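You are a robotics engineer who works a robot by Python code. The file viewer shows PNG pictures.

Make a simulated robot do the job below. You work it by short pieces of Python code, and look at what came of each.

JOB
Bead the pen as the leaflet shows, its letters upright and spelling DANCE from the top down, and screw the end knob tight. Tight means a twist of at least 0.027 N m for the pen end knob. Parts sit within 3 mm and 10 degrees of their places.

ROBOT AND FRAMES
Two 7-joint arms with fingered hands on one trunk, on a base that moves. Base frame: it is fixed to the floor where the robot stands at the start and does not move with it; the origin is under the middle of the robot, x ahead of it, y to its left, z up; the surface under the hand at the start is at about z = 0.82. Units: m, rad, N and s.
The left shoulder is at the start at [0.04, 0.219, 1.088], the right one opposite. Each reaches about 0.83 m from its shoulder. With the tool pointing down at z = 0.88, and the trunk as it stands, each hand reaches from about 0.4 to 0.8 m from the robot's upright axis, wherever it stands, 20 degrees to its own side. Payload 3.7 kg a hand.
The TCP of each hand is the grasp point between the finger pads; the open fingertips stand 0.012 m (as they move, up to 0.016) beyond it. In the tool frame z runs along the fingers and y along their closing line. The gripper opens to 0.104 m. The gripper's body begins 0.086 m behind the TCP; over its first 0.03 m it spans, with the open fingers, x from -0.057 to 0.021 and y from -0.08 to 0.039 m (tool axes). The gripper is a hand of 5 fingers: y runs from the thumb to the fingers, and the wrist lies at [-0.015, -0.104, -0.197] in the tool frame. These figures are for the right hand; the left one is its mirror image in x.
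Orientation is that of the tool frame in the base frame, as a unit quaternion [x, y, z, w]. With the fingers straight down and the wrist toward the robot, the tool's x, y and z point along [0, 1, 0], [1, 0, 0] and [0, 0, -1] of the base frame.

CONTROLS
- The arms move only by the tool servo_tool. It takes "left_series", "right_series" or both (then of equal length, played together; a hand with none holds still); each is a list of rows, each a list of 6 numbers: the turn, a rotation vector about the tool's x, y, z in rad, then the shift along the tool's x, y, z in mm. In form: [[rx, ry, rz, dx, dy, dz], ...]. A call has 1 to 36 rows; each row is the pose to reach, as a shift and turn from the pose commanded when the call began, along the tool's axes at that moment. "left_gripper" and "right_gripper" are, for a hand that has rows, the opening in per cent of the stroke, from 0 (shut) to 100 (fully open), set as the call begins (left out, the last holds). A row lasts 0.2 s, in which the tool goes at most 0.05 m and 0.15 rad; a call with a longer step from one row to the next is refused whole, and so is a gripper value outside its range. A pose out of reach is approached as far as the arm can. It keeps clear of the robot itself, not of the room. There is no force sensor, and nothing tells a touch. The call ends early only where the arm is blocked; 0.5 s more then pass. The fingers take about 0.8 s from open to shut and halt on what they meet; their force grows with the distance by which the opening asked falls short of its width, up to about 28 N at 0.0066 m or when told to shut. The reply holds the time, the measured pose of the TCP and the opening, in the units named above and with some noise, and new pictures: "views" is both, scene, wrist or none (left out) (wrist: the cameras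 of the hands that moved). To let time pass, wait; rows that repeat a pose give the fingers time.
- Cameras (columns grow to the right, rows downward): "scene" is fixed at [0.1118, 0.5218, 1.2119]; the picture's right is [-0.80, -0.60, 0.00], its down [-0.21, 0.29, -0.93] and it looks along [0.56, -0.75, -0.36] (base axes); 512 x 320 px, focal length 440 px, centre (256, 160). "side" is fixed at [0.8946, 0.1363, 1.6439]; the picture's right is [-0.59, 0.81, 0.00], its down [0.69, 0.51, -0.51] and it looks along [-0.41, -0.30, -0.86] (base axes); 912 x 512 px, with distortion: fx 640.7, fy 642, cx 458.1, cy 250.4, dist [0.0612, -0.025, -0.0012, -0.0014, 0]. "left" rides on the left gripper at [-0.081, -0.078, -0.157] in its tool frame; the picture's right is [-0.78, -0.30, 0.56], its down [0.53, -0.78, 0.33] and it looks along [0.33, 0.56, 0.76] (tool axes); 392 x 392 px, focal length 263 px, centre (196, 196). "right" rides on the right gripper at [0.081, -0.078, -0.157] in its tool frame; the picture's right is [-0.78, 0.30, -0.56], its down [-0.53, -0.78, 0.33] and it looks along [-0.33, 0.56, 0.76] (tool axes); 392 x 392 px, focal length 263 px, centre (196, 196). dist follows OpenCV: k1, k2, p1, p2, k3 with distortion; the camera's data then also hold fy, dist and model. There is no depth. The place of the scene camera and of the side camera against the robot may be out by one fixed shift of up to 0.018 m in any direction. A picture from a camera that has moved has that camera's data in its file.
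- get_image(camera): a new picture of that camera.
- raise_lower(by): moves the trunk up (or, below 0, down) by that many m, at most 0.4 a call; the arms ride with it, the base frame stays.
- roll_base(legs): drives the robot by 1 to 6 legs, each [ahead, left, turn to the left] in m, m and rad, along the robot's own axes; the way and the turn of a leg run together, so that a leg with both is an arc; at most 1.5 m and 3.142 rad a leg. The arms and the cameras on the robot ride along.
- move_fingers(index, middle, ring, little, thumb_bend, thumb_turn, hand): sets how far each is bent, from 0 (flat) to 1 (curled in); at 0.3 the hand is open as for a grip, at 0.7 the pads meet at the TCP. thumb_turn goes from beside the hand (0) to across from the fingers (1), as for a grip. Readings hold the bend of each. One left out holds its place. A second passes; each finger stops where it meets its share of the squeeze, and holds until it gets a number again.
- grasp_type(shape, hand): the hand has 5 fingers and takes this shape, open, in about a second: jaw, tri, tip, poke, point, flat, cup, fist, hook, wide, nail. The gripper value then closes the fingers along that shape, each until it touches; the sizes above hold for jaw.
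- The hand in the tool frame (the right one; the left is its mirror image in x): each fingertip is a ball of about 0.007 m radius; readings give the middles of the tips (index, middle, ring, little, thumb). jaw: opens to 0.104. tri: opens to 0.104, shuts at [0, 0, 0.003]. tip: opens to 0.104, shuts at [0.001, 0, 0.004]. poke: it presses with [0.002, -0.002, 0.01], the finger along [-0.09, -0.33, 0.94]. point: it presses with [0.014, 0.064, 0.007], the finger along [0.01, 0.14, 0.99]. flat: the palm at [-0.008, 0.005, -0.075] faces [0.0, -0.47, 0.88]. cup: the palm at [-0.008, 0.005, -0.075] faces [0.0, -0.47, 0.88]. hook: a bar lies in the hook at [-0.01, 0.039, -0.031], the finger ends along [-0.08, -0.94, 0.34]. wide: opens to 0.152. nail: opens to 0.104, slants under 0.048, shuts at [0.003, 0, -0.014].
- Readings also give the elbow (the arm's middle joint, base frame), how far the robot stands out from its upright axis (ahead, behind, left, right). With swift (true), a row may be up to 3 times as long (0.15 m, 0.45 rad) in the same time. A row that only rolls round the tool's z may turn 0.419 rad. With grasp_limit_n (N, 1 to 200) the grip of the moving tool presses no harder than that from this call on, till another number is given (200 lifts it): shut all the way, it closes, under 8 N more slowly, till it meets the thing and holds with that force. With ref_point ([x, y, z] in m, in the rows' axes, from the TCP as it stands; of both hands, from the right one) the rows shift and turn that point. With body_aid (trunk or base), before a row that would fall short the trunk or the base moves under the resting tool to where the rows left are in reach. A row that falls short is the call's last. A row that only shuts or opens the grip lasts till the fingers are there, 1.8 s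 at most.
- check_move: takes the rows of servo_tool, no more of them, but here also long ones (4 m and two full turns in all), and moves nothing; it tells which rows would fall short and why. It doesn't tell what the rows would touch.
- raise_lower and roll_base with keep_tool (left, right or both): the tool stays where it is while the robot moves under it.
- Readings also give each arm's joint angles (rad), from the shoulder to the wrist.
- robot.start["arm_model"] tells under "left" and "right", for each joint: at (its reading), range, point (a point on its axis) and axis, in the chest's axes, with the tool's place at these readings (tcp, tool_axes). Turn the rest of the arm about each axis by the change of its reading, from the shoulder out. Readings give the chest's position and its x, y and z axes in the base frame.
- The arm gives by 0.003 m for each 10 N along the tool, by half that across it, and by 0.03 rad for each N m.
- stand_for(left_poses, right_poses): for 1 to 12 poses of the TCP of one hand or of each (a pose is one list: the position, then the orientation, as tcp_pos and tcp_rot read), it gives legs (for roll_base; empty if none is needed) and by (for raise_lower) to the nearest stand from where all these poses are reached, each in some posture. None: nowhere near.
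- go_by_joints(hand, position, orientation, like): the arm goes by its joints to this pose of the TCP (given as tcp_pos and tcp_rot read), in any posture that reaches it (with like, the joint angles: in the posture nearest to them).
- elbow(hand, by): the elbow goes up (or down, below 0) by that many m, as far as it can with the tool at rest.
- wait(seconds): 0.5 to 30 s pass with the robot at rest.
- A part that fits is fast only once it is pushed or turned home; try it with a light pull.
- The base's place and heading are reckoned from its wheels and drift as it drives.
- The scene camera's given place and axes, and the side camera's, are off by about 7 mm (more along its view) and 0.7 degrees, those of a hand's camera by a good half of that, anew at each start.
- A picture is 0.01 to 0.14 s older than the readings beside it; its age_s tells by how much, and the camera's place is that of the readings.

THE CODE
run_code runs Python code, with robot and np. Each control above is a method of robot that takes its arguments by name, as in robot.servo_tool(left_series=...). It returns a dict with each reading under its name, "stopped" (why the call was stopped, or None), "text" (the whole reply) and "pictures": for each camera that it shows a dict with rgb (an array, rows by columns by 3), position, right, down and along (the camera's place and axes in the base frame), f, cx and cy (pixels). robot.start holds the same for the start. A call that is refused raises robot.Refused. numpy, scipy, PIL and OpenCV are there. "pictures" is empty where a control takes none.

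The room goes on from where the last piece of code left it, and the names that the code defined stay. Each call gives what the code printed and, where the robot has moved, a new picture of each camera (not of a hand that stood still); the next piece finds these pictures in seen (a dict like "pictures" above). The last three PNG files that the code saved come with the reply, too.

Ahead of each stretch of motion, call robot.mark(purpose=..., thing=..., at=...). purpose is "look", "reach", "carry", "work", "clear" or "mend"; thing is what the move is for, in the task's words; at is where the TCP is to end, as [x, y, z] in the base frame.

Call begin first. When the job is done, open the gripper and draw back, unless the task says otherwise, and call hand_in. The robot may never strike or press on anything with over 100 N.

Request:
begin()

```text
The code runs in /workdir/runs/start0.
time_s: 0.0
left_tcp_pos: [0.5453, 0.1025, 1.1981]
left_tcp_rot: [0.707, 0.707, -0.001, -0.001]
left_width: 0.1035
left_shape: jaw
left_bend: [0.3, 0.3, 0.3, 0.3, 0.3, 0.97]
left_fingertips: [[-0.0065, 0.0579, 0.0025], [0.0112, 0.0595, 0.0045], [0.028, 0.0604, 0.0], [0.0432, 0.0574, -0.0197], [0.0003, -0.0588, 0.0016]]
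left_joint angles: [2.059, 0.391, -1.278, 1.271, -1.782, 1.747, -2.302]
left_elbow: [0.3037, 0.3213, 1.2338]
right_tcp_pos: [0.4344, -0.2368, 1.1]
right_tcp_rot: [0.707, 0.707, 0.0, 0.0]
right_width: 0.1038
right_shape: jaw
right_bend: [0.3, 0.3, 0.3, 0.3, 0.3, 0.97]
right_fingertips: [[0.0064, 0.058, 0.0037], [-0.0109, 0.0583, 0.0043], [-0.0281, 0.0595, -0.0001], [-0.0428, 0.0571, -0.0192], [0.0004, -0.0596, 0.0024]]
right_joint angles: [1.553, 0.867, -0.735, 2.019, -1.841, 1.998, -2.225]
right_elbow: [0.2555, -0.4523, 1.0986]
trunk travel left (down, up): [-0.325, 0.146]
robot x, y, heading: [-0.0002, 0.001, 0.003]
stands out: [0.623, 0.386, 0.397, 0.532]
chest position: [0.0017, -0.0007, 1.0872]
chest axes: [[1.0, 0.0, -0.002], [0.0, 1.0, 0.0008], [0.002, -0.0008, 1.0]]
at 0 s; pictures: scene, right, left, side
```

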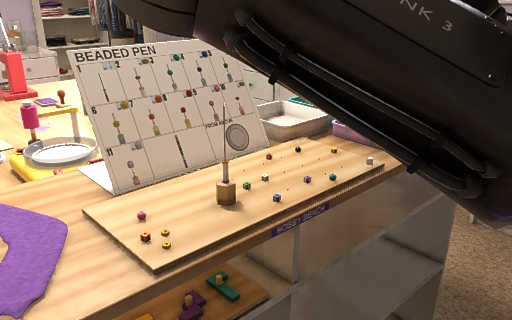

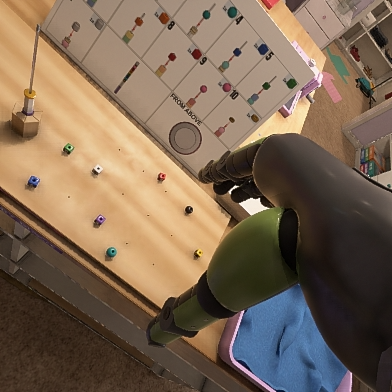

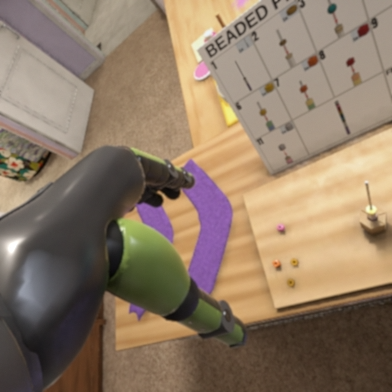

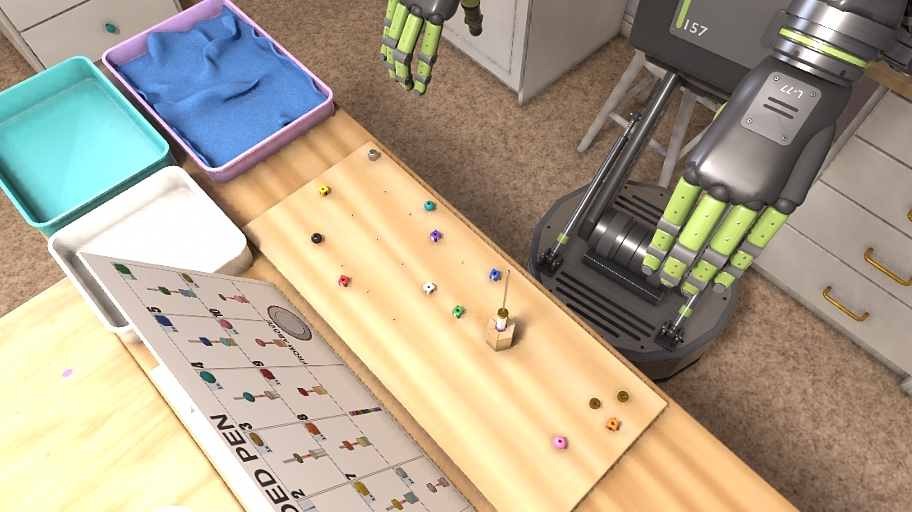

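```python
import numpy as np, cv2, os
from PIL import Image
S=robot.start
print(S.keys())
for k,p in S['pictures'].items():
    print(k,{a:(b if a!='rgb' else b.shape) for a,b in p.items()})
print(S['arm_model'])
def crop(rgb,x0,y0,x1,y1,s,name):
    im=Image.fromarray(rgb[y0:y1,x0:x1].astype(np.uint8)).resize((int((x1-x0)*s),int((y1-y0)*s)),Image.LANCZOS)
    im.save(name); return im
P=S['pictures']
crop(P['scene']['rgb'],60,30,290,210,5,'a.png')
crop(P['right']['rgb'],30,0,320,170,4,'b.png')
crop(P['side']['rgb'],70,240,480,512,3,'c.png')
print(os.getcwd())
```

```text
dict_keys(['stopped', 'text', 'time_s', 'left_tcp_pos', 'left_tcp_rot', 'left_width', 'left_shape', 'left_bend', 'left_fingertips', 'left_joint angles', 'left_elbow', 'right_tcp_pos', 'right_tcp_rot', 'right_width', 'right_shape', 'right_bend', 'right_fingertips', 'right_joint angles', 'right_elbow', 'trunk travel left (down, up)', 'robot x, y, heading', 'stands out', 'chest position', 'chest axes', 'pictures', 'arm_model'])
scene {'position': array([0.1118, 0.5218, 1.2119]), 'right': array([-0.8029, -0.5961,  0.    ]), 'down': array([-0.2145,  0.289 , -0.933 ]), 'along': array([ 0.5561, -0.7491, -0.3599]), 'f': 439.6, 'cx': 256.0, 'cy': 160.0, 'age_s': 0.026, 'rgb': (320, 512, 3)}
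right {'position': array([ 0.359 , -0.1557,  1.2583]), 'right': array([ 0.2968, -0.7764,  0.556 ]), 'down': array([-0.7773, -0.5346, -0.3317]), 'along': array([ 0.5548, -0.3338, -0.7621]), 'f': 263.1, 'cx': 196.0, 'cy': 196.0, 'age_s': 0.048, 'rgb': (392, 392, 3)}
left {'position': array([0.4684, 0.0206, 1.3548]), 'right': array([-0.2966, -0.7755, -0.5575]), 'down': array([-0.7766,  0.5356, -0.3319]), 'along': array([ 0.5559,  0.3345, -0.7609]), 'f': 263.1, 'cx': 196.0, 'cy': 196.0, 'age_s': 0.026, 'rgb': (392, 392, 3)}
side {'position': array([0.8946, 0.1363, 1.6439]), 'right': array([-0.5926,  0.8055,  0.    ]), 'down': array([ 0.6935,  0.5102, -0.5087]), 'along': array([-0.4097, -0.3015, -0.861 ]), 'f': 640.7, 'cx': 458.1, 'cy': 250.4, 'fy': 642.0, 'dist': array([ 0.0612, -0.025 , -0.0012, -0.0014,  0.    ]), 'model': 'radial', 'age_s': 0.031, 'rgb': (512, 912, 3)}
{'left': {'at': [2.05984, 0.39026, -1.27776, 1.2699, -1.78181, 1.74655, -2.30191], 'range': [[-1.15192, 2.96706], [-0.40143, 2.56563], [-2.56563, 2.56563], [0.03491, 2.51327], [-2.86234, 2.86234], [-2.00713, 2.00713], [-3.00197, 3.00197]], 'point': [[0.0378, 0.1515, 0.0005], [0.0378, 0.22, 0.0005], [0.1154, 0.2562, 0.042], [0.3002, 0.323, 0.1473], [0.3539, 0.2669, 0.2034], [0.4372, 0.1211, 0.3103], [0.4704, 0.1211, 0.2665]], 'axis': [[0.0, -1.0, 0.0008], [-0.4715, 0.0007, 0.8818], [-0.8155, -0.3807, -0.4358], [0.5483, -0.2678, -0.7922], [-0.4184, 0.7324, -0.5371], [0.5931, 0.6682, 0.4491], [-0.6041, 0.0006, 0.7969]], 'slides': [False, False, False, False, False, False, False], 'tcp': [0.5422, 0.106, 0.1134], 'tool_axes': [[-0.0002, 1.0, -0.0008], [1.0, 0.0002, 0.0029], [0.0029, -0.0008, -1.0]]}, 'right': {'at': [1.55334, 0.86743, -0.73496, 2.01917, -1.84115, 1.99893, -2.22599], 'range': [[-1.15192, 2.96706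], [-0.40143, 2.56563], [-2.56563, 2.56563], [0.03491, 2.51327], [-2.86234, 2.86234], [-2.00713, 2.00713], [-3.00197, 3.00197]], 'point': [[0.0378, -0.1498, 0.0008], [0.0378, -0.2183, 0.0008], [0.0994, -0.2909, -0.0001], [0.2534, -0.4515, 0.0125], [0.2875, -0.3939, 0.081], [0.3255, -0.2501, 0.2134], [0.3587, -0.2502, 0.1696]], 'axis': [[0.0, -1.0, 0.0008], [-0.0155, -0.0008, -0.9999], [0.6467, -0.7627, -0.0094], [-0.5553, -0.4793, 0.6797], [0.1909, 0.722, 0.6651], [-0.6318, 0.6089, -0.4797], [0.6042, -0.0008, -0.7968]], 'slides': [False, False, False, False, False, False, False], 'tcp': [0.4305, -0.2353, 0.0165], 'tool_axes': [[0.0001, 1.0, -0.0009], [1.0, -0.0001, 0.003], [0.003, -0.0009, -1.0]]}}
/workdir/runs/start0
at 0 s; pictures: a.png, b.png, c.png
```

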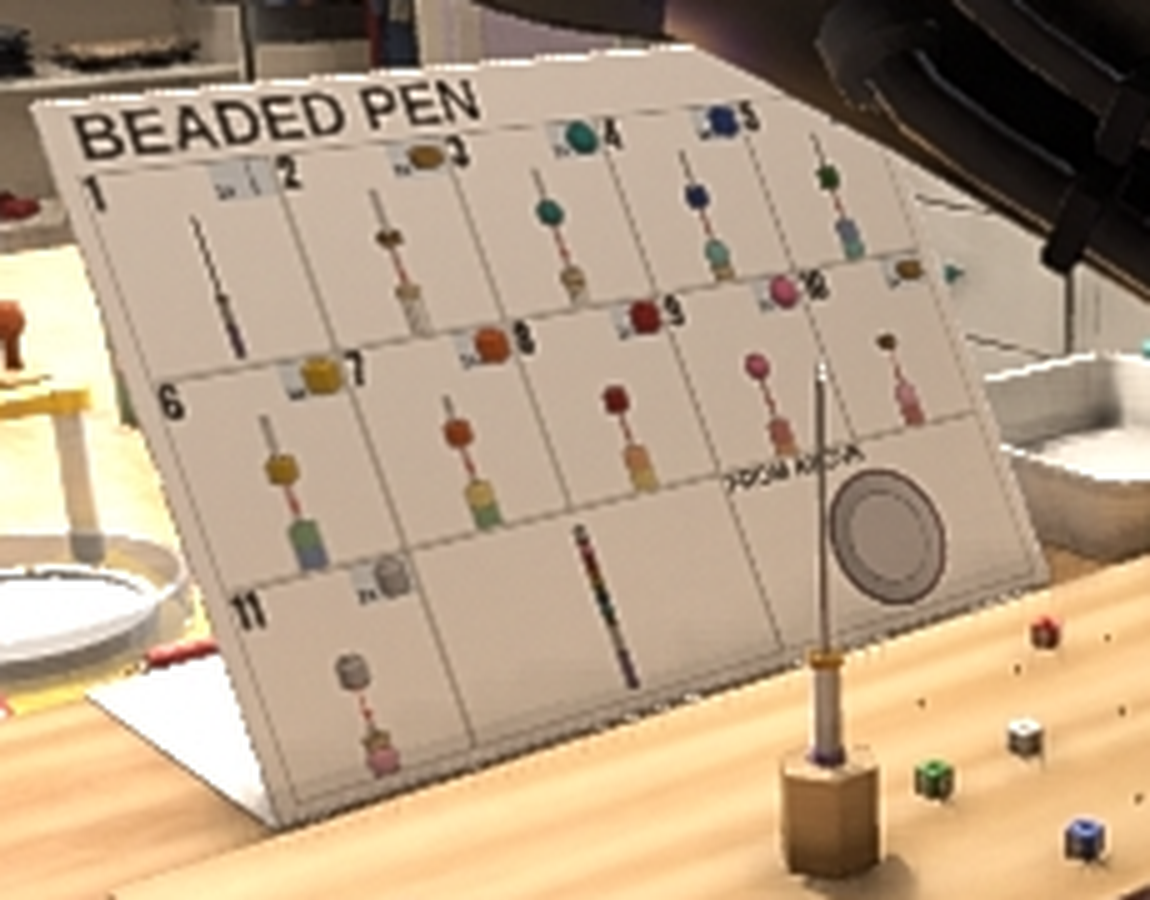

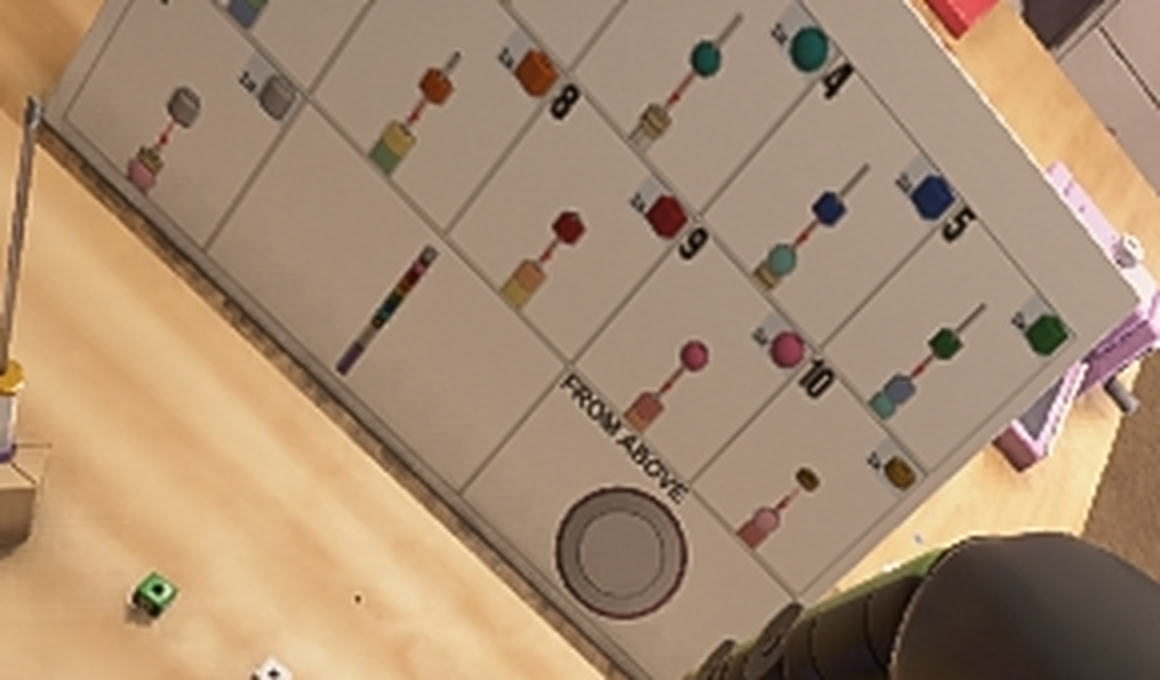

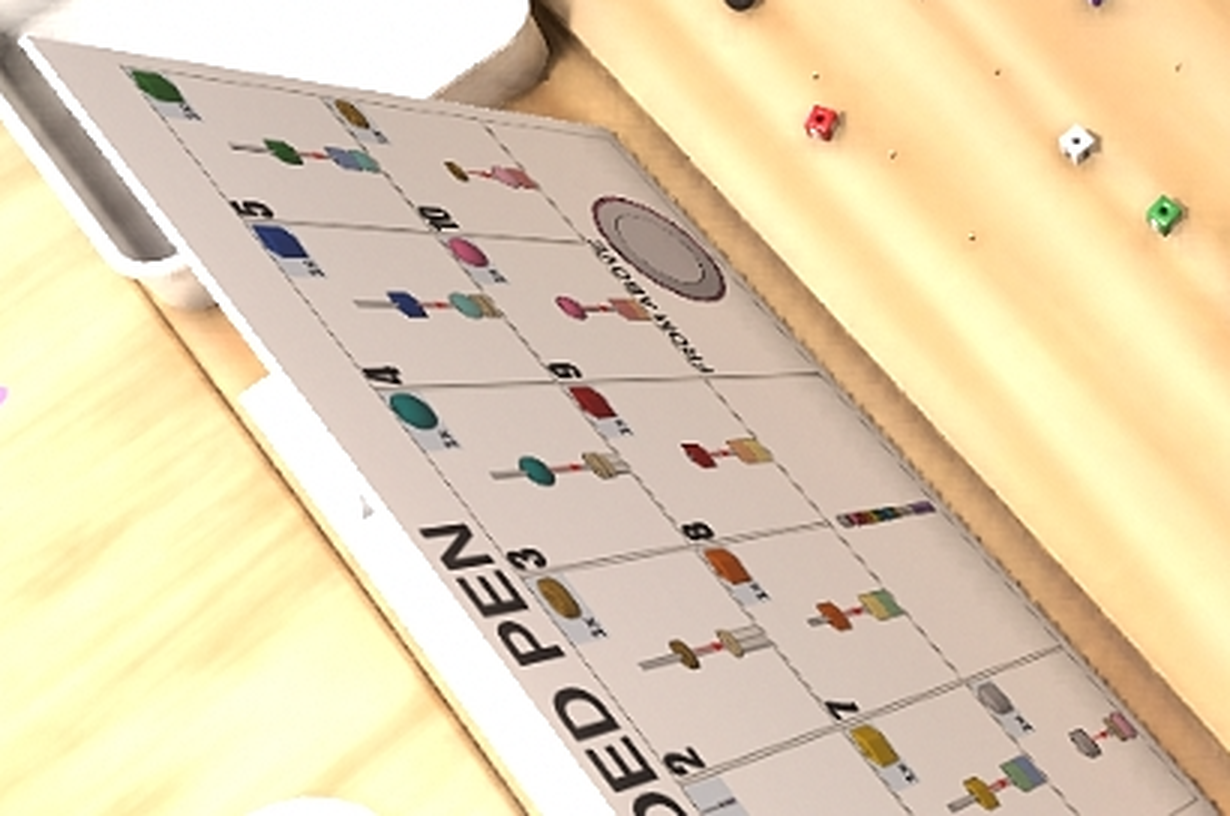

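```python
import time
def avg(cam,n=6):
    acc=None
    for i in range(n):
        r=robot.get_image(camera=cam); p=r['pictures'][cam]
        acc=p['rgb'].astype(float) if acc is None else acc+p['rgb']
    p=dict(p); p['rgb']=np.clip(acc/n,0,255).round().astype(np.uint8); return p
t=time.time()
A={c:avg(c,5) for c in ['scene','side','right','left']}
print(time.time()-t)
crop(A['side']['rgb'],300,135,520,335,5,'a.png')
crop(A['side']['rgb'],470,255,670,465,5,'b.png')
crop(A['scene']['rgb'],120,130,390,260,5,'c.png')
```

```text
14.48376202583313
at 0 s; pictures: a.png, b.png, c.png
```

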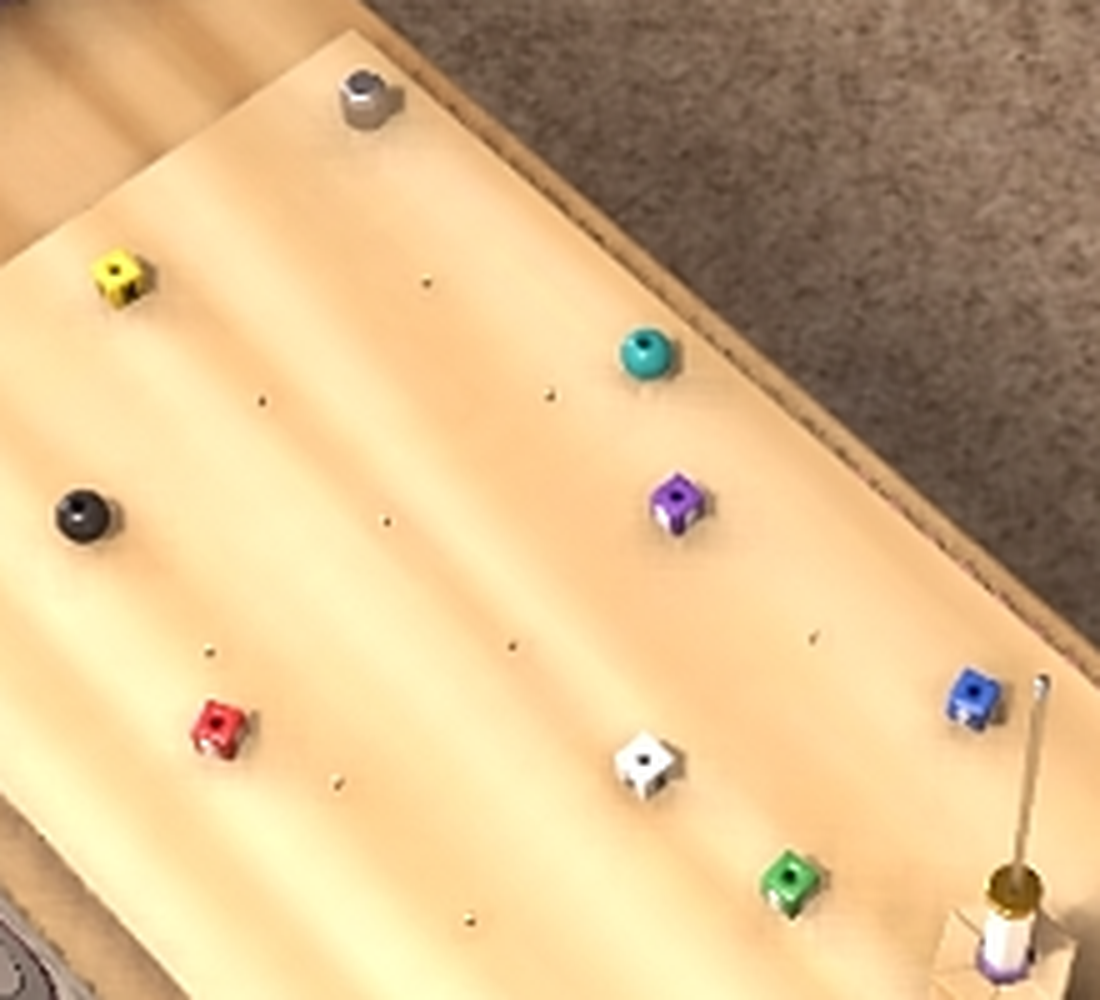

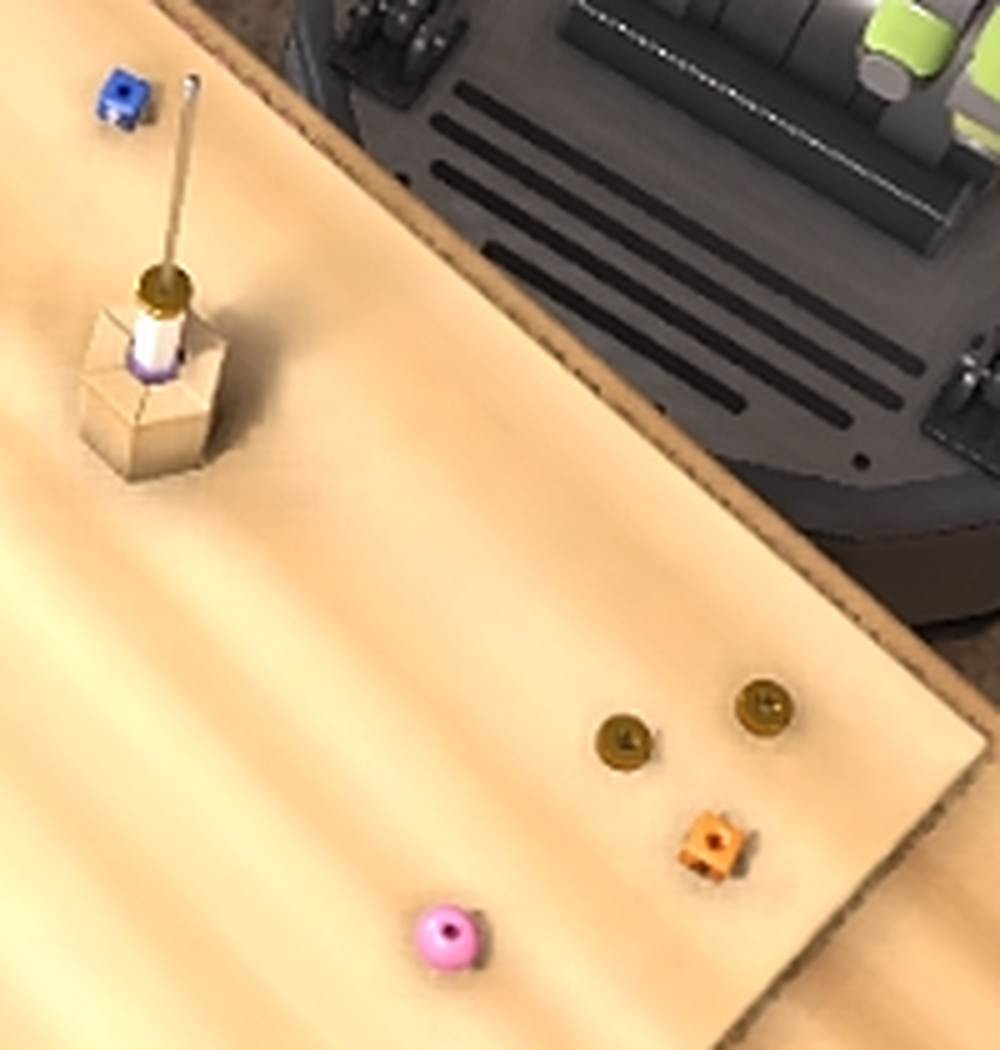

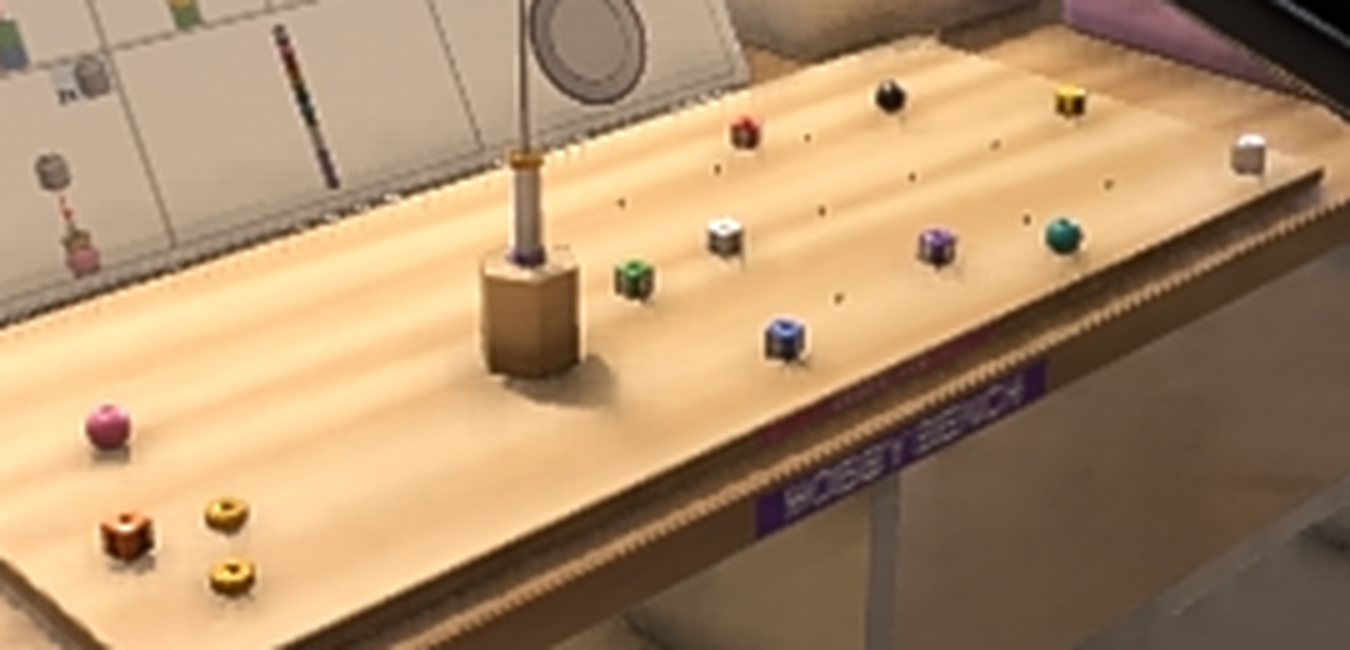

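```python
crop(A['right']['rgb'],0,10,220,270,5,'a.png')
crop(A['left']['rgb'],230,160,392,320,6,'b.png')
crop(A['scene']['rgb'],205,90,255,215,8,'c.png')
```

```text
at 0 s; pictures: a.png, b.png, c.png
```

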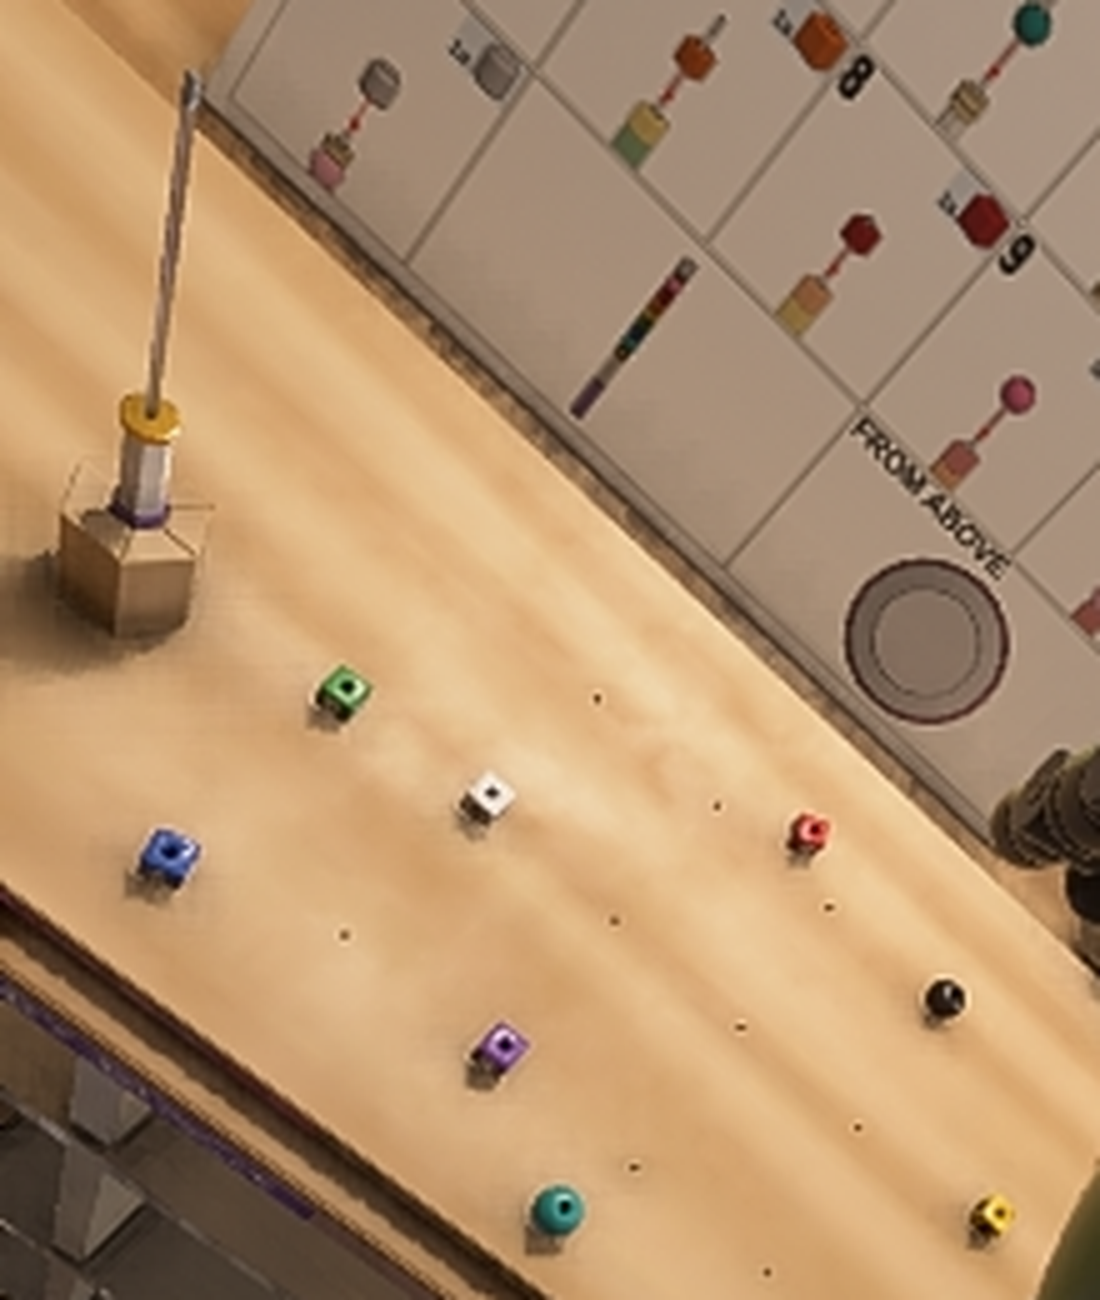

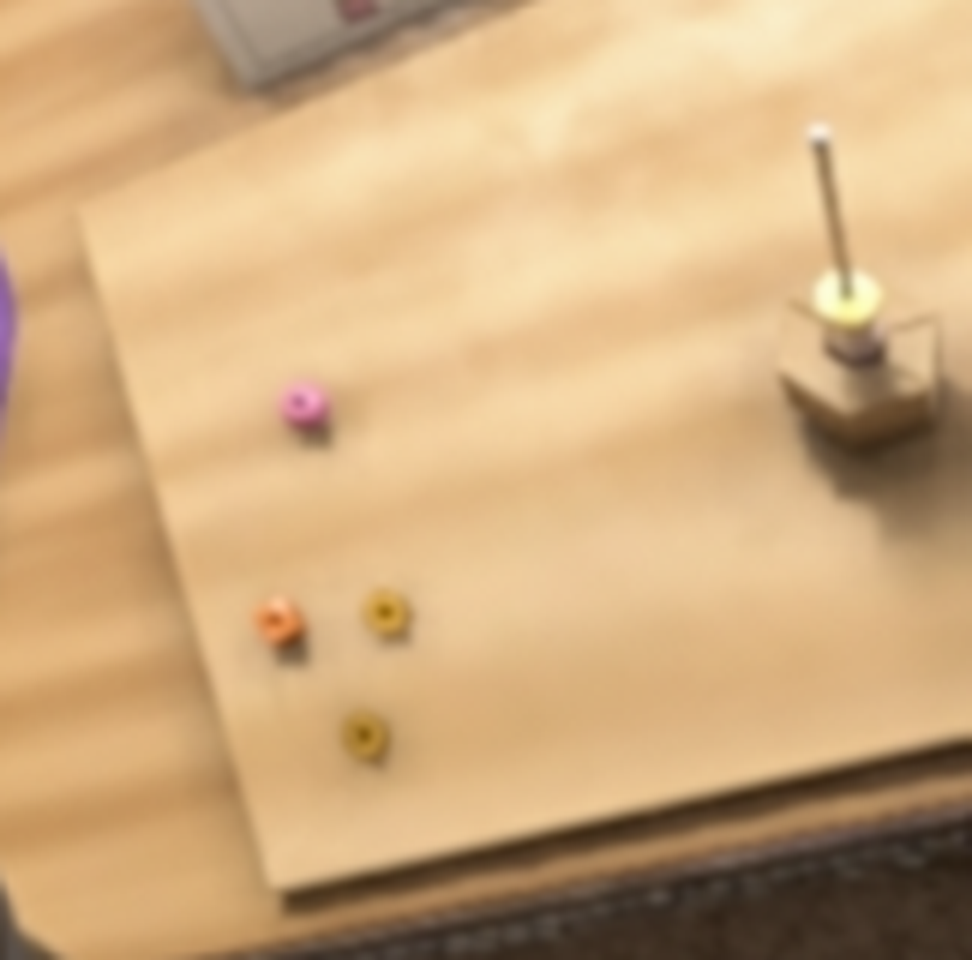

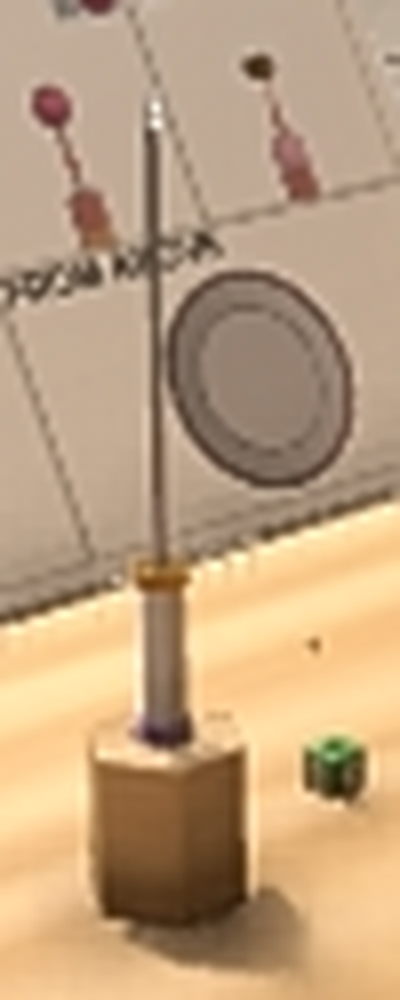

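```python
from scipy.spatial.transform import Rotation as Rot
from scipy.optimize import least_squares
def camR(p): 
    M=np.array([p['right'],p['down'],p['along']]).T
    u,s,vt=np.linalg.svd(M); return u@vt
def proj(p,X,corr=None):
    R=camR(p); c=np.array(p['position'],float)
    if corr is not None:
        c=c+R@corr[3:6]; R=R@Rot.from_rotvec(corr[:3]).as_matrix()
    Y=(np.atleast_2d(X)-c)@R
    x=Y[:,0]/Y[:,2]; y=Y[:,1]/Y[:,2]
    if 'dist' in p:
        k1,k2,p1,p2,k3=p['dist']; r2=x*x+y*y; g=1+k1*r2+k2*r2*r2+k3*r2**3
        x,y=x*g+2*p1*x*y+p2*(r2+2*x*x), y*g+p1*(r2+2*y*y)+2*p2*x*y
    o=np.c_[p['f']*x+p['cx'],p.get('fy',p['f'])*y+p['cy']]
    return o[0] if np.ndim(X)==1 else o
def cv(x0,y0,s,d): return {k:(x0+v[0]/s,y0+v[1]/s) for k,v in d.items()}
O={}
O['side']={**cv(300,135,5,dict(knob=(365,99),yellow_t=(114,270),teal=(646,354),black=(83,516),purple_t=(676,496),red_t=(216,723),white_t=(644,760),green_t=(789,877),blue_t=(974,691),tip=(1042,682),collar=(1017,889),
   p9=(427,282),p8=(550,395),p6=(262,401),p5=(387,521),p3=(209,651),p4=(512,646),p7=(813,637),p2=(337,782),p1=(470,919),cR=(352,30))),
   **cv(470,255,5,dict(sp1=(624,742),sp2=(765,707),orange_t=(714,840),pink=(447,938),cL=(988,738)))}
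O['scene']={**cv(120,130,5,dict(pink=(108,427),orange_t=(126,518),sp1=(227,514),sp2=(232,577),green_t=(634,266),white_t=(724,224),blue_t=(785,326),red_t=(745,121),purple_t=(937,233),teal=(1063,235),black=(890,96),yellow_t=(1070,90),knob=(1249,154),
   p1=(621,203),p2=(717,169),p3=(807,137),p4=(821,211),p5=(912,177),p6=(996,145),p7=(839,298),p8=(1027,219),p9=(1108,184),cR=(1324,169))),
   **cv(205,90,8,dict(tip=(153,102),collar=(162,568)))}
O['right']=cv(0,10,5,dict(tip=(192,78),collar=(151,412),green_t=(348,686),white_t=(492,792),blue_t=(172,850),purple_t=(505,1045),teal=(558,1211),red_t=(815,829),black=(945,999),yellow_t=(1000,1213),
   p1=(597,698),p2=(717,805),p3=(829,907),p4=(615,920),p5=(741,1027),p6=(857,1127),p7=(344,934),p8=(634,1167),p9=(767,1272)))
O['left']=cv(230,160,6,dict(pink=(304,405),orange_t=(275,620),sp1=(386,612),sp2=(365,735),tip=(819,131),collar=(847,296),cL=(280,890)))
cams=['scene','side','right','left']
names=sorted(O['side'].keys())
sig={'scene':(0.012,0.012),'side':(0.012,0.012),'right':(0.006,0.003),'left':(0.006,0.003)}
def res(x):
    C=x[:24].reshape(4,6); X=x[24:].reshape(-1,3); r=[]
    for i,c in enumerate(cams):
        for k,uv in O[c].items():
            r+=list((proj(A[c],X[names.index(k)],C[i])-uv)/0.3)
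        r+=list(C[i,:3]/sig[c][0])+list(C[i,3:]/sig[c][1])
    pz=[X[names.index('p%d'%i),2] for i in range(1,10)]
    r+=list((np.array(pz)-np.mean(pz))/0.0003)
    r+=list((X[names.index('tip'),:2]-X[names.index('collar'),:2])/0.001)
    r+=[(X[names.index('sp1'),2]-X[names.index('p1'),2]-0.003)/0.002]
    return np.array(r)
x0=np.r_[np.zeros(24),np.tile([0.55,0,0.85],len(names))]
sol=least_squares(res,x0)
np.set_printoptions(precision=4,suppress=True,linewidth=150)
C0=dict(zip(cams,sol.x[:24].reshape(4,6))); X0=dict(zip(names,sol.x[24:].reshape(-1,3)))
print(C0); 
for k in names: print(k,X0[k],{c:np.round(proj(A[c],X0[k],C0[c])-O[c][k],1) for c in cams if k in O[c]})
print(sol.cost)
```

```text
{'scene': array([-0.0116, -0.004 , -0.0073,  0.0053, -0.003 ,  0.0086]), 'side': array([ 0.0029, -0.0072, -0.0029, -0.0064, -0.0052,  0.0088]), 'right': array([ 0.0023,  0.005 , -0.0007,  0.0002,  0.0017,  0.0027]), 'left': array([ 0.0017, -0.0019,  0.0049, -0.0041,  0.0009, -0.0011])}
black [ 0.6219 -0.3351  0.848 ] {'scene': array([ 0.1, -0.1]), 'side': array([0. , 0.1]), 'right': array([0., 0.])}
blue_t [ 0.5174 -0.0935  0.8522] {'scene': array([-0., -0.]), 'side': array([-0.1, -0. ]), 'right': array([-0.1,  0. ])}
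cL [0.5336 0.1842 0.8387] {'side': array([-0.4, -0. ]), 'left': array([-0.5,  0.4])}
cR [ 0.4311 -0.3983  0.8375] {'scene': array([ 0., -0.]), 'side': array([0., 0.])}
collar [ 0.5897 -0.0339  0.9216] {'scene': array([-0.1, -0.3]), 'side': array([-0.2,  0.1]), 'right': array([-0.4,  0.2]), 'left': array([ 0.1, -0.2])}
green_t [ 0.5938 -0.1011  0.8518] {'scene': array([-0. ,  0.2]), 'side': array([-0.1, -0.1]), 'right': array([-0. , -0.1])}
knob [ 0.4558 -0.3702  0.8477] {'scene': array([ 0., -0.]), 'side': array([0., 0.])}
orange_t [0.6024 0.1423 0.853 ] {'scene': array([0.1, 0. ]), 'side': array([0.2, 0.1]), 'left': array([ 0.1, -0.3])}
p1 [ 0.6517 -0.1658  0.8418] {'scene': array([-0.1, -0. ]), 'side': array([ 0.1, -0. ]), 'right': array([ 0.2, -0. ])}
p2 [ 0.6418 -0.2223  0.8419] {'scene': array([ 0. , -0.1]), 'side': array([0. , 0.1]), 'right': array([0. , 0.1])}
p3 [ 0.6317 -0.2788  0.8419] {'scene': array([-0.,  0.]), 'side': array([0.1, 0.1]), 'right': array([0.2, 0.1])}
p4 [ 0.5788 -0.2109  0.8418] {'scene': array([0.1, 0.1]), 'side': array([ 0. , -0.2]), 'right': array([ 0.1, -0.3])}
p5 [ 0.5683 -0.2671  0.8418] {'scene': array([-0., -0.]), 'side': array([-0.2, -0.2]), 'right': array([-0.3, -0.1])}
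p6 [ 0.5583 -0.3236  0.8418] {'scene': array([-0.2, -0.1]), 'side': array([0.1, 0.1]), 'right': array([0.2, 0.2])}
p7 [ 0.5255 -0.1432  0.8419] {'scene': array([0.1, 0.2]), 'side': array([0.1, 0. ]), 'right': array([ 0.2, -0.1])}
p8 [ 0.5053 -0.2561  0.8419] {'scene': array([-0.1,  0.1]), 'side': array([ 0.1, -0. ]), 'right': array([0.1, 0. ])}
p9 [ 0.4956 -0.3125  0.8419] {'scene': array([0.1, 0. ]), 'side': array([-0.1,  0. ]), 'right': array([-0.1,  0. ])}
pink [0.6602 0.1024 0.8481] {'scene': array([ 0.1, -0. ]), 'side': array([0.1, 0.1]), 'left': array([ 0.1, -0. ])}
purple_t [ 0.516  -0.1999  0.8522] {'scene': array([0. , 0.2]), 'side': array([ 0. , -0.1]), 'right': array([ 0.1, -0.1])}
red_t [ 0.6511 -0.257   0.852 ] {'scene': array([ 0.2, -0.1]), 'side': array([-0.1,  0. ]), 'right': array([-0.1, -0.1])}
sp1 [0.5912 0.1123 0.8442] {'scene': array([-0.1, -0. ]), 'side': array([0.1, 0. ]), 'left': array([ 0.2, -0.1])}
sp2 [0.5622 0.1361 0.8443] {'scene': array([ 0.2, -0. ]), 'side': array([0.1, 0.1]), 'left': array([ 0. , -0.1])}
teal [ 0.4797 -0.2395  0.8477] {'scene': array([ 0.1, -0. ]), 'side': array([0., 0.]), 'right': array([ 0., -0.])}
tip [ 0.5896 -0.0341  1.0269] {'scene': array([-0.2, -0.1]), 'side': array([ 0. , -0.1]), 'right': array([0.1, 0.1]), 'left': array([-0.1,  0.2])}
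white_t [ 0.5892 -0.1545  0.8522] {'scene': array([-0. ,  0.2]), 'side': array([-0.1, -0.2]), 'right': array([ 0. , -0.2])}
yellow_t [ 0.5534 -0.3855  0.8518] {'scene': array([-0.1, -0.1]), 'side': array([-0.,  0.]), 'right': array([-0.1,  0.1])}
18.694593287365162
at 0 s; pictures: none, as the robot has not moved
```

```python
L=[]
for i in range(6):
    r=robot.get_image(camera='right'); L.append(r)
print(r.keys()); print(r['text'])
for r in L: print(r.get('right_tcp_pos'),r.get('right_tcp_rot'),r['pictures']['right']['position'],r['pictures']['right']['along'],r['pictures']['right']['right'], np.abs(r['pictures']['right']['rgb'].astype(float)-L[0]['pictures']['right']['rgb']).mean())
R0=np.array([[0,1,0],[1,0,0],[0,0,-1.]])
def Ryaw(deg): return Rot.from_euler('z',deg,degrees=True).as_matrix()@R0
def pose(p,yaw): return list(map(float,p))+list(map(float,Rot.from_matrix(Ryaw(yaw)).as_quat()))
for nm,p in [('pink',[0.660,0.102,0.85]),('orange',[0.602,0.142,0.85]),('sp1',[0.591,0.112,0.85]),('tip',[0.59,-0.034,1.06]),('yellow',[0.553,-0.385,0.85]),('knob',[0.456,-0.37,0.85]),('red',[0.651,-0.257,0.85])]:
    for yaw in (-30,-10,20,45):
        s=robot.stand_for(right_poses=[pose(p,yaw)])
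        print(nm,yaw,{k:v for k,v in s.items() if k in('legs','by')} )
print(s)
```

```text
dict_keys(['stopped', 'text', 'taken', 'pictures'])
taken
None None [ 0.359  -0.1557  1.2583] [ 0.5548 -0.3338 -0.7621] [ 0.2968 -0.7764  0.556 ] 0.0
None None [ 0.359  -0.1557  1.2583] [ 0.5548 -0.3338 -0.7621] [ 0.2968 -0.7764  0.556 ] 0.9746720116618076
None None [ 0.359  -0.1557  1.2583] [ 0.5548 -0.3338 -0.7621] [ 0.2968 -0.7764  0.556 ] 1.8655963660974595
None None [ 0.359  -0.1557  1.2583] [ 0.5548 -0.3338 -0.7621] [ 0.2968 -0.7764  0.556 ] 2.0510507774538387
None None [ 0.359  -0.1557  1.2583] [ 0.5548 -0.3338 -0.7621] [ 0.2968 -0.7764  0.556 ] 4.079758433985839
None None [ 0.359  -0.1557  1.2583] [ 0.5548 -0.3338 -0.7621] [ 0.2968 -0.7764  0.556 ] 1.6872288456198805
pink -30 {'legs': [[0.15, 0.075, 0.0]], 'by': 0.0}
pink -10 {'legs': [[0.15, 0.0, 0.0]], 'by': 0.0}
pink 20 {'legs': [[0.15, 0.0, 0.0]], 'by': 0.0}
pink 45 {'legs': [[0.15, 0.0, 0.0]], 'by': 0.0}
orange -30 {'legs': [[0.15, 0.075, 0.0]], 'by': 0.0}
orange -10 {'legs': [[0.075, 0.075, 0.0]], 'by': 0.0}
orange 20 {'legs': [[0.075, 0.075, 0.0]], 'by': 0.0}
orange 45 {'legs': [[0.075, 0.075, 0.0]], 'by': 0.0}
sp1 -30 {'legs': [[0.075, 0.075, 0.0]], 'by': 0.0}
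sp1 -10 {'legs': [[0.075, 0.075, 0.0]], 'by': 0.0}
sp1 20 {'legs': [[0.075, 0.0, 0.0]], 'by': 0.0}
sp1 45 {'legs': [[0.075, 0.0, 0.0]], 'by': 0.0}
tip -30 {'legs': [[0.075, 0.0, 0.0]], 'by': 0.0}
tip -10 {'legs': [], 'by': 0.1}
tip 20 {'legs': [], 'by': 0.1}
tip 45 {'legs': [[0.075, 0.0, 0.0]], 'by': 0.0}
yellow -30 {'legs': [], 'by': 0.0}
yellow -10 {'legs': [], 'by': 0.0}
yellow 20 {'legs': [], 'by': 0.0}
yellow 45 {'legs': [[0.0, -0.075, 0.0]], 'by': 0.0}
knob -30 {'legs': [], 'by': 0.0}
knob -10 {'legs': [], 'by': 0.0}
knob 20 {'legs': [], 'by': 0.0}
knob 45 {'legs': [], 'by': 0.0}
red -30 {'legs': [[0.075, 0.0, 0.0]], 'by': 0.0}
red -10 {'legs': [[0.075, 0.0, 0.0]], 'by': 0.0}
red 20 {'legs': [[0.075, 0.0, 0.0]], 'by': 0.0}
red 45 {'legs': [[0.075, 0.0, 0.0]], 'by': 0.0}
{'stopped': None, 'text': 'legs: [[0.075, 0.0, 0.0]]\nby: 0.0', 'legs': [[0.075, 0.0, 0.0]], 'by': 0.0, 'pictures': {}}
at 0 s; pictures: scene, side
```

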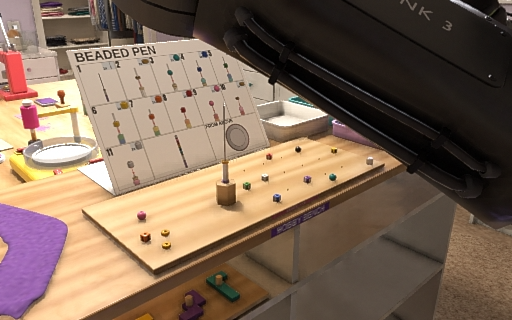

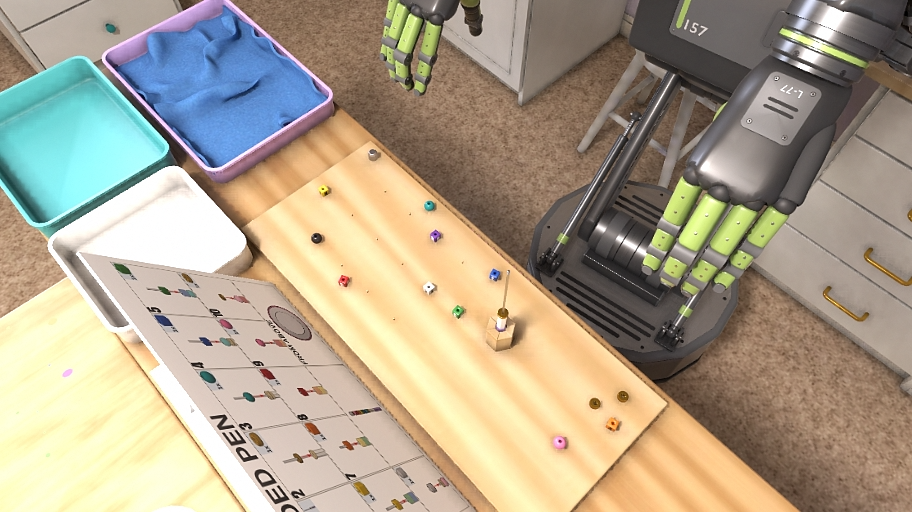

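```python
AM=S['arm_model']
def fk(h,q):
    m=AM[h]; R=np.eye(3); t=np.zeros(3); pts=[]
    for i in range(7):
        a=np.array(m['axis'][i]); a=a/np.linalg.norm(a); p=np.array(m['point'][i])
        pts.append(R@p+t)
        Ri=Rot.from_rotvec(a*(q[i]-m['at'][i])).as_matrix()
        t=t+R@(p-Ri@p); R=R@Ri
    return R@np.array(m['tcp'])+t, R@np.array(m['tool_axes']).T, pts
def ik(h,p,R,chest,q0=None,margin=0.0,w=0.002):
    m=AM[h]; lo=np.array(m['range'])[:,0]+margin; hi=np.array(m['range'])[:,1]-margin
    q0=np.clip(np.array(m['at'] if q0 is None else q0),lo+1e-4,hi-1e-4)
    def f(q):
        a,B,_=fk(h,q)
        return np.r_[a+chest-p,0.2*Rot.from_matrix(R.T@B).as_rotvec(),w*(q-q0)]
    s=least_squares(f,q0,bounds=(lo,hi),max_nfev=60)
    return s.x,np.linalg.norm(s.fun[:6])
tg=dict(pink=[0.660,0.102,0.85],orange=[0.602,0.142,0.85],tip=[0.59,-0.034,1.055],tiplow=[0.59,-0.034,0.98],red=[0.651,-0.257,0.85],yellow=[0.553,-0.385,0.85],knob=[0.456,-0.37,0.85],teal=[0.48,-0.24,0.85],blue=[0.517,-0.093,0.85])
t=time.time()
for dx,dy,dz in [(0,0,0),(0,0,0.1),(0.1,0,0),(0.1,0,0.1),(0.1,0.05,0.1)]:
    ch=np.array([0.0017+dx,-0.0007+dy,1.0872+dz]); print('stand',dx,dy,dz)
    for k,p in tg.items():
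        print('  ',k,[ (yaw,round(ik('right',np.array(p),Ryaw(yaw),ch,margin=0.03)[1]*1000)) for yaw in (-30,-10,15,40,70)])
print(time.time()-t)
```

```text
stand 0 0 0
   pink [(-30, 23), (-10, 3), (15, 0), (40, 12), (70, 79)]
   orange [(-30, 18), (-10, 0), (15, 0), (40, 0), (70, 56)]
   tip [(-30, 0), (-10, 0), (15, 0), (40, 0), (70, 82)]
   tiplow [(-30, 0), (-10, 0), (15, 0), (40, 0), (70, 74)]
   red [(-30, 0), (-10, 0), (15, 0), (40, 52), (70, 115)]
   yellow [(-30, 0), (-10, 0), (15, 4), (40, 65), (70, 133)]
   knob [(-30, 0), (-10, 0), (15, 0), (40, 51), (70, 124)]
   teal [(-30, 0), (-10, 0), (15, 0), (40, 5), (70, 75)]
   blue [(-30, 0), (-10, 0), (15, 0), (40, 0), (70, 46)]
stand 0 0 0.1
   pink [(-30, 32), (-10, 13), (15, 1), (40, 18), (70, 78)]
   orange [(-30, 26), (-10, 4), (15, 0), (40, 0), (70, 55)]
   tip [(-30, 0), (-10, 0), (15, 0), (40, 0), (70, 71)]
   tiplow [(-30, 0), (-10, 0), (15, 0), (40, 0), (70, 64)]
   red [(-30, 0), (-10, 0), (15, 0), (40, 48), (70, 34)]
   yellow [(-30, 0), (-10, 0), (15, 2), (40, 54), (70, 34)]
   knob [(-30, 0), (-10, 0), (15, 0), (40, 36), (70, 99)]
   teal [(-30, 0), (-10, 0), (15, 0), (40, 1), (70, 58)]
   blue [(-30, 0), (-10, 0), (15, 0), (40, 0), (70, 34)]
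stand 0.1 0 0
   pink [(-30, 0), (-10, 0), (15, 0), (40, 0), (70, 39)]
   orange [(-30, 0), (-10, 0), (15, 0), (40, 0), (70, 15)]
   tip [(-30, 0), (-10, 0), (15, 0), (40, 0), (70, 42)]
   tiplow [(-30, 0), (-10, 0), (15, 0), (40, 0), (70, 39)]
   red [(-30, 0), (-10, 0), (15, 0), (40, 26), (70, 92)]
   yellow [(-30, 0), (-10, 0), (15, 0), (40, 57), (70, 131)]
   knob [(-30, 0), (-10, 0), (15, 0), (40, 0), (70, 0)]
   teal [(-30, 0), (-10, 0), (15, 0), (40, 0), (70, 61)]
   blue [(-30, 0), (-10, 0), (15, 0), (40, 0), (70, 17)]
stand 0.1 0 0.1
   pink [(-30, 0), (-10, 0), (15, 0), (40, 0), (70, 36)]
   orange [(-30, 0), (-10, 0), (15, 0), (40, 0), (70, 14)]
   tip [(-30, 0), (-10, 0), (15, 0), (40, 0), (70, 37)]
   tiplow [(-30, 0), (-10, 0), (15, 0), (40, 0), (70, 31)]
   red [(-30, 0), (-10, 0), (15, 0), (40, 19), (70, 77)]
   yellow [(-30, 0), (-10, 0), (15, 0), (40, 42), (70, 104)]
   knob [(-30, 0), (-10, 0), (15, 0), (40, 0), (70, 0)]
   teal [(-30, 0), (-10, 0), (15, 0), (40, 0), (70, 43)]
   blue [(-30, 0), (-10, 0), (15, 0), (40, 0), (70, 3)]
stand 0.1 0.05 0.1
   pink [(-30, 0), (-10, 0), (15, 0), (40, 0), (70, 37)]
   orange [(-30, 0), (-10, 0), (15, 0), (40, 0), (70, 14)]
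   tip [(-30, 0), (-10, 0), (15, 0), (40, 0), (70, 49)]
   tiplow [(-30, 0), (-10, 0), (15, 0), (40, 0), (70, 41)]
   red [(-30, 0), (-10, 0), (15, 0), (40, 32), (70, 90)]
   yellow [(-30, 0), (-10, 0), (15, 4), (40, 60), (70, 60)]
   knob [(-30, 0), (-10, 0), (15, 0), (40, 0), (70, 0)]
   teal [(-30, 0), (-10, 0), (15, 0), (40, 1), (70, 65)]
   blue [(-30, 0), (-10, 0), (15, 0), (40, 0), (70, 15)]
19.848159551620483
at 0 s; pictures: none, as the robot has not moved
```

```python
def maxmargin(h,p,R,ch):
    best=-1;bq=None;q=None
    for m in (0.03,0.1,0.17,0.25,0.35):
        q,e=ik(h,np.array(p),R,ch,q0=q,margin=m)
        if e<0.001: best=m;bq=q
        else: break
    return best,bq
for dx,dz in [(0.09,0),(0.09,0.06),(0.12,0.06)]:
    ch=np.array([0.0017+dx,-0.0007,1.0872+dz]); print('stand',dx,dz)
    for k,ys in dict(pink=(-10,15),orange=(-10,15),tip=(-90,-60,-10,15,40),red=(-30,-10,15),yellow=(-30,-10,15),knob=(-10,15),teal=(-10,15)).items():
        print('  ',k,[(y,maxmargin('right',tg[k],Ryaw(y),ch)[0]) for y in ys])
def ray(p,uv,corr=None):
    R=camR(p); c=np.array(p['position'],float)
    if corr is not None:
        c=c+R@corr[3:6]; R=R@Rot.from_rotvec(corr[:3]).as_matrix()
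    x=(uv[0]-p['cx'])/p['f']; y=(uv[1]-p['cy'])/p.get('fy',p['f'])
    if 'dist' in p:
        x,y=cv2.undistortPoints(np.array([[[x,y]]],float),np.eye(3),np.array(p['dist'],float))[0,0]
    d=R@np.array([x,y,1]); return c,d/np.linalg.norm(d)
def atz(p,uv,z,corr=None):
    c,d=ray(p,uv,corr); return c+d*(z-c[2])/d[2]
def tri(rays):
    M=sum(np.eye(3)-np.outer(d,d) for c,d in rays); b=sum((np.eye(3)-np.outer(d,d))@c for c,d in rays)
    return np.linalg.solve(M,b)
print('leaf BL',tri([ray(A['scene'],(115.6,195),C0['scene']),ray(A['left'],(272,175),C0['left'])]))
print('leaf TL',tri([ray(A['scene'],(66.5,50.5),C0['scene']),ray(A['left'],(196,49),C0['left'])]))
print('leaf BR',tri([ray(A['scene'],(269.5,146),C0['scene']),ray(A['side'],(274,283),C0['side'])]))
print('leaf TR',tri([ray(A['right'],(316,75),C0['right']),ray(A['side'],(77,252),C0['side'])]))
print('bench edge',atz(A['side'],(340,105),0.82,C0['side']),atz(A['side'],(798,511),0.82,C0['side']))
print('base',[atz(A['side'],u,0.17,C0['side']) for u in [(528,250),(738,290),(660,360)]])
```

```text
stand 0.09 0
   pink [(-10, 0.25), (15, 0.35)]
   orange [(-10, 0.17), (15, 0.35)]
   tip [(-90, 0.1), (-60, 0.35), (-10, 0.35), (15, 0.35), (40, 0.35)]
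   red [(-30, 0.35), (-10, 0.35), (15, 0.35)]
   yellow [(-30, 0.35), (-10, 0.35), (15, 0.1)]
   knob [(-10, 0.1), (15, 0.25)]
   teal [(-10, 0.03), (15, 0.1)]
stand 0.09 0.06
   pink [(-10, 0.25), (15, 0.35)]
   orange [(-10, 0.17), (15, 0.35)]
   tip [(-90, 0.17), (-60, 0.35), (-10, 0.35), (15, 0.35), (40, 0.35)]
   red [(-30, 0.35), (-10, 0.35), (15, 0.35)]
   yellow [(-30, 0.35), (-10, 0.35), (15, 0.17)]
   knob [(-10, 0.17), (15, 0.25)]
   teal [(-10, 0.1), (15, 0.17)]
stand 0.12 0.06
   pink [(-10, 0.25), (15, 0.35)]
   orange [(-10, 0.17), (15, 0.35)]
   tip [(-90, 0.17), (-60, 0.35), (-10, 0.35), (15, 0.35), (40, 0.35)]
   red [(-30, 0.35), (-10, 0.35), (15, 0.35)]
   yellow [(-30, 0.35), (-10, 0.35), (15, 0.17)]
   knob [(-10, 0.1), (15, 0.17)]
   teal [(-10, 0.03), (15, 0.03)]
leaf BL [0.7814 0.0652 0.8346]
leaf TL [0.9254 0.039  1.0919]
leaf BR [ 0.7079 -0.3392  0.8357]
leaf TR [ 0.8548 -0.3677  1.0911]
bench edge [ 0.3918 -0.5028  0.82  ] [0.5504 0.3664 0.82  ]
base [array([ 0.0829, -0.2529,  0.17  ]), array([-0.1352,  0.2407,  0.17  ]), array([0.1512, 0.1714, 0.17  ])]
at 0 s; pictures: none, as the robot has not moved
```

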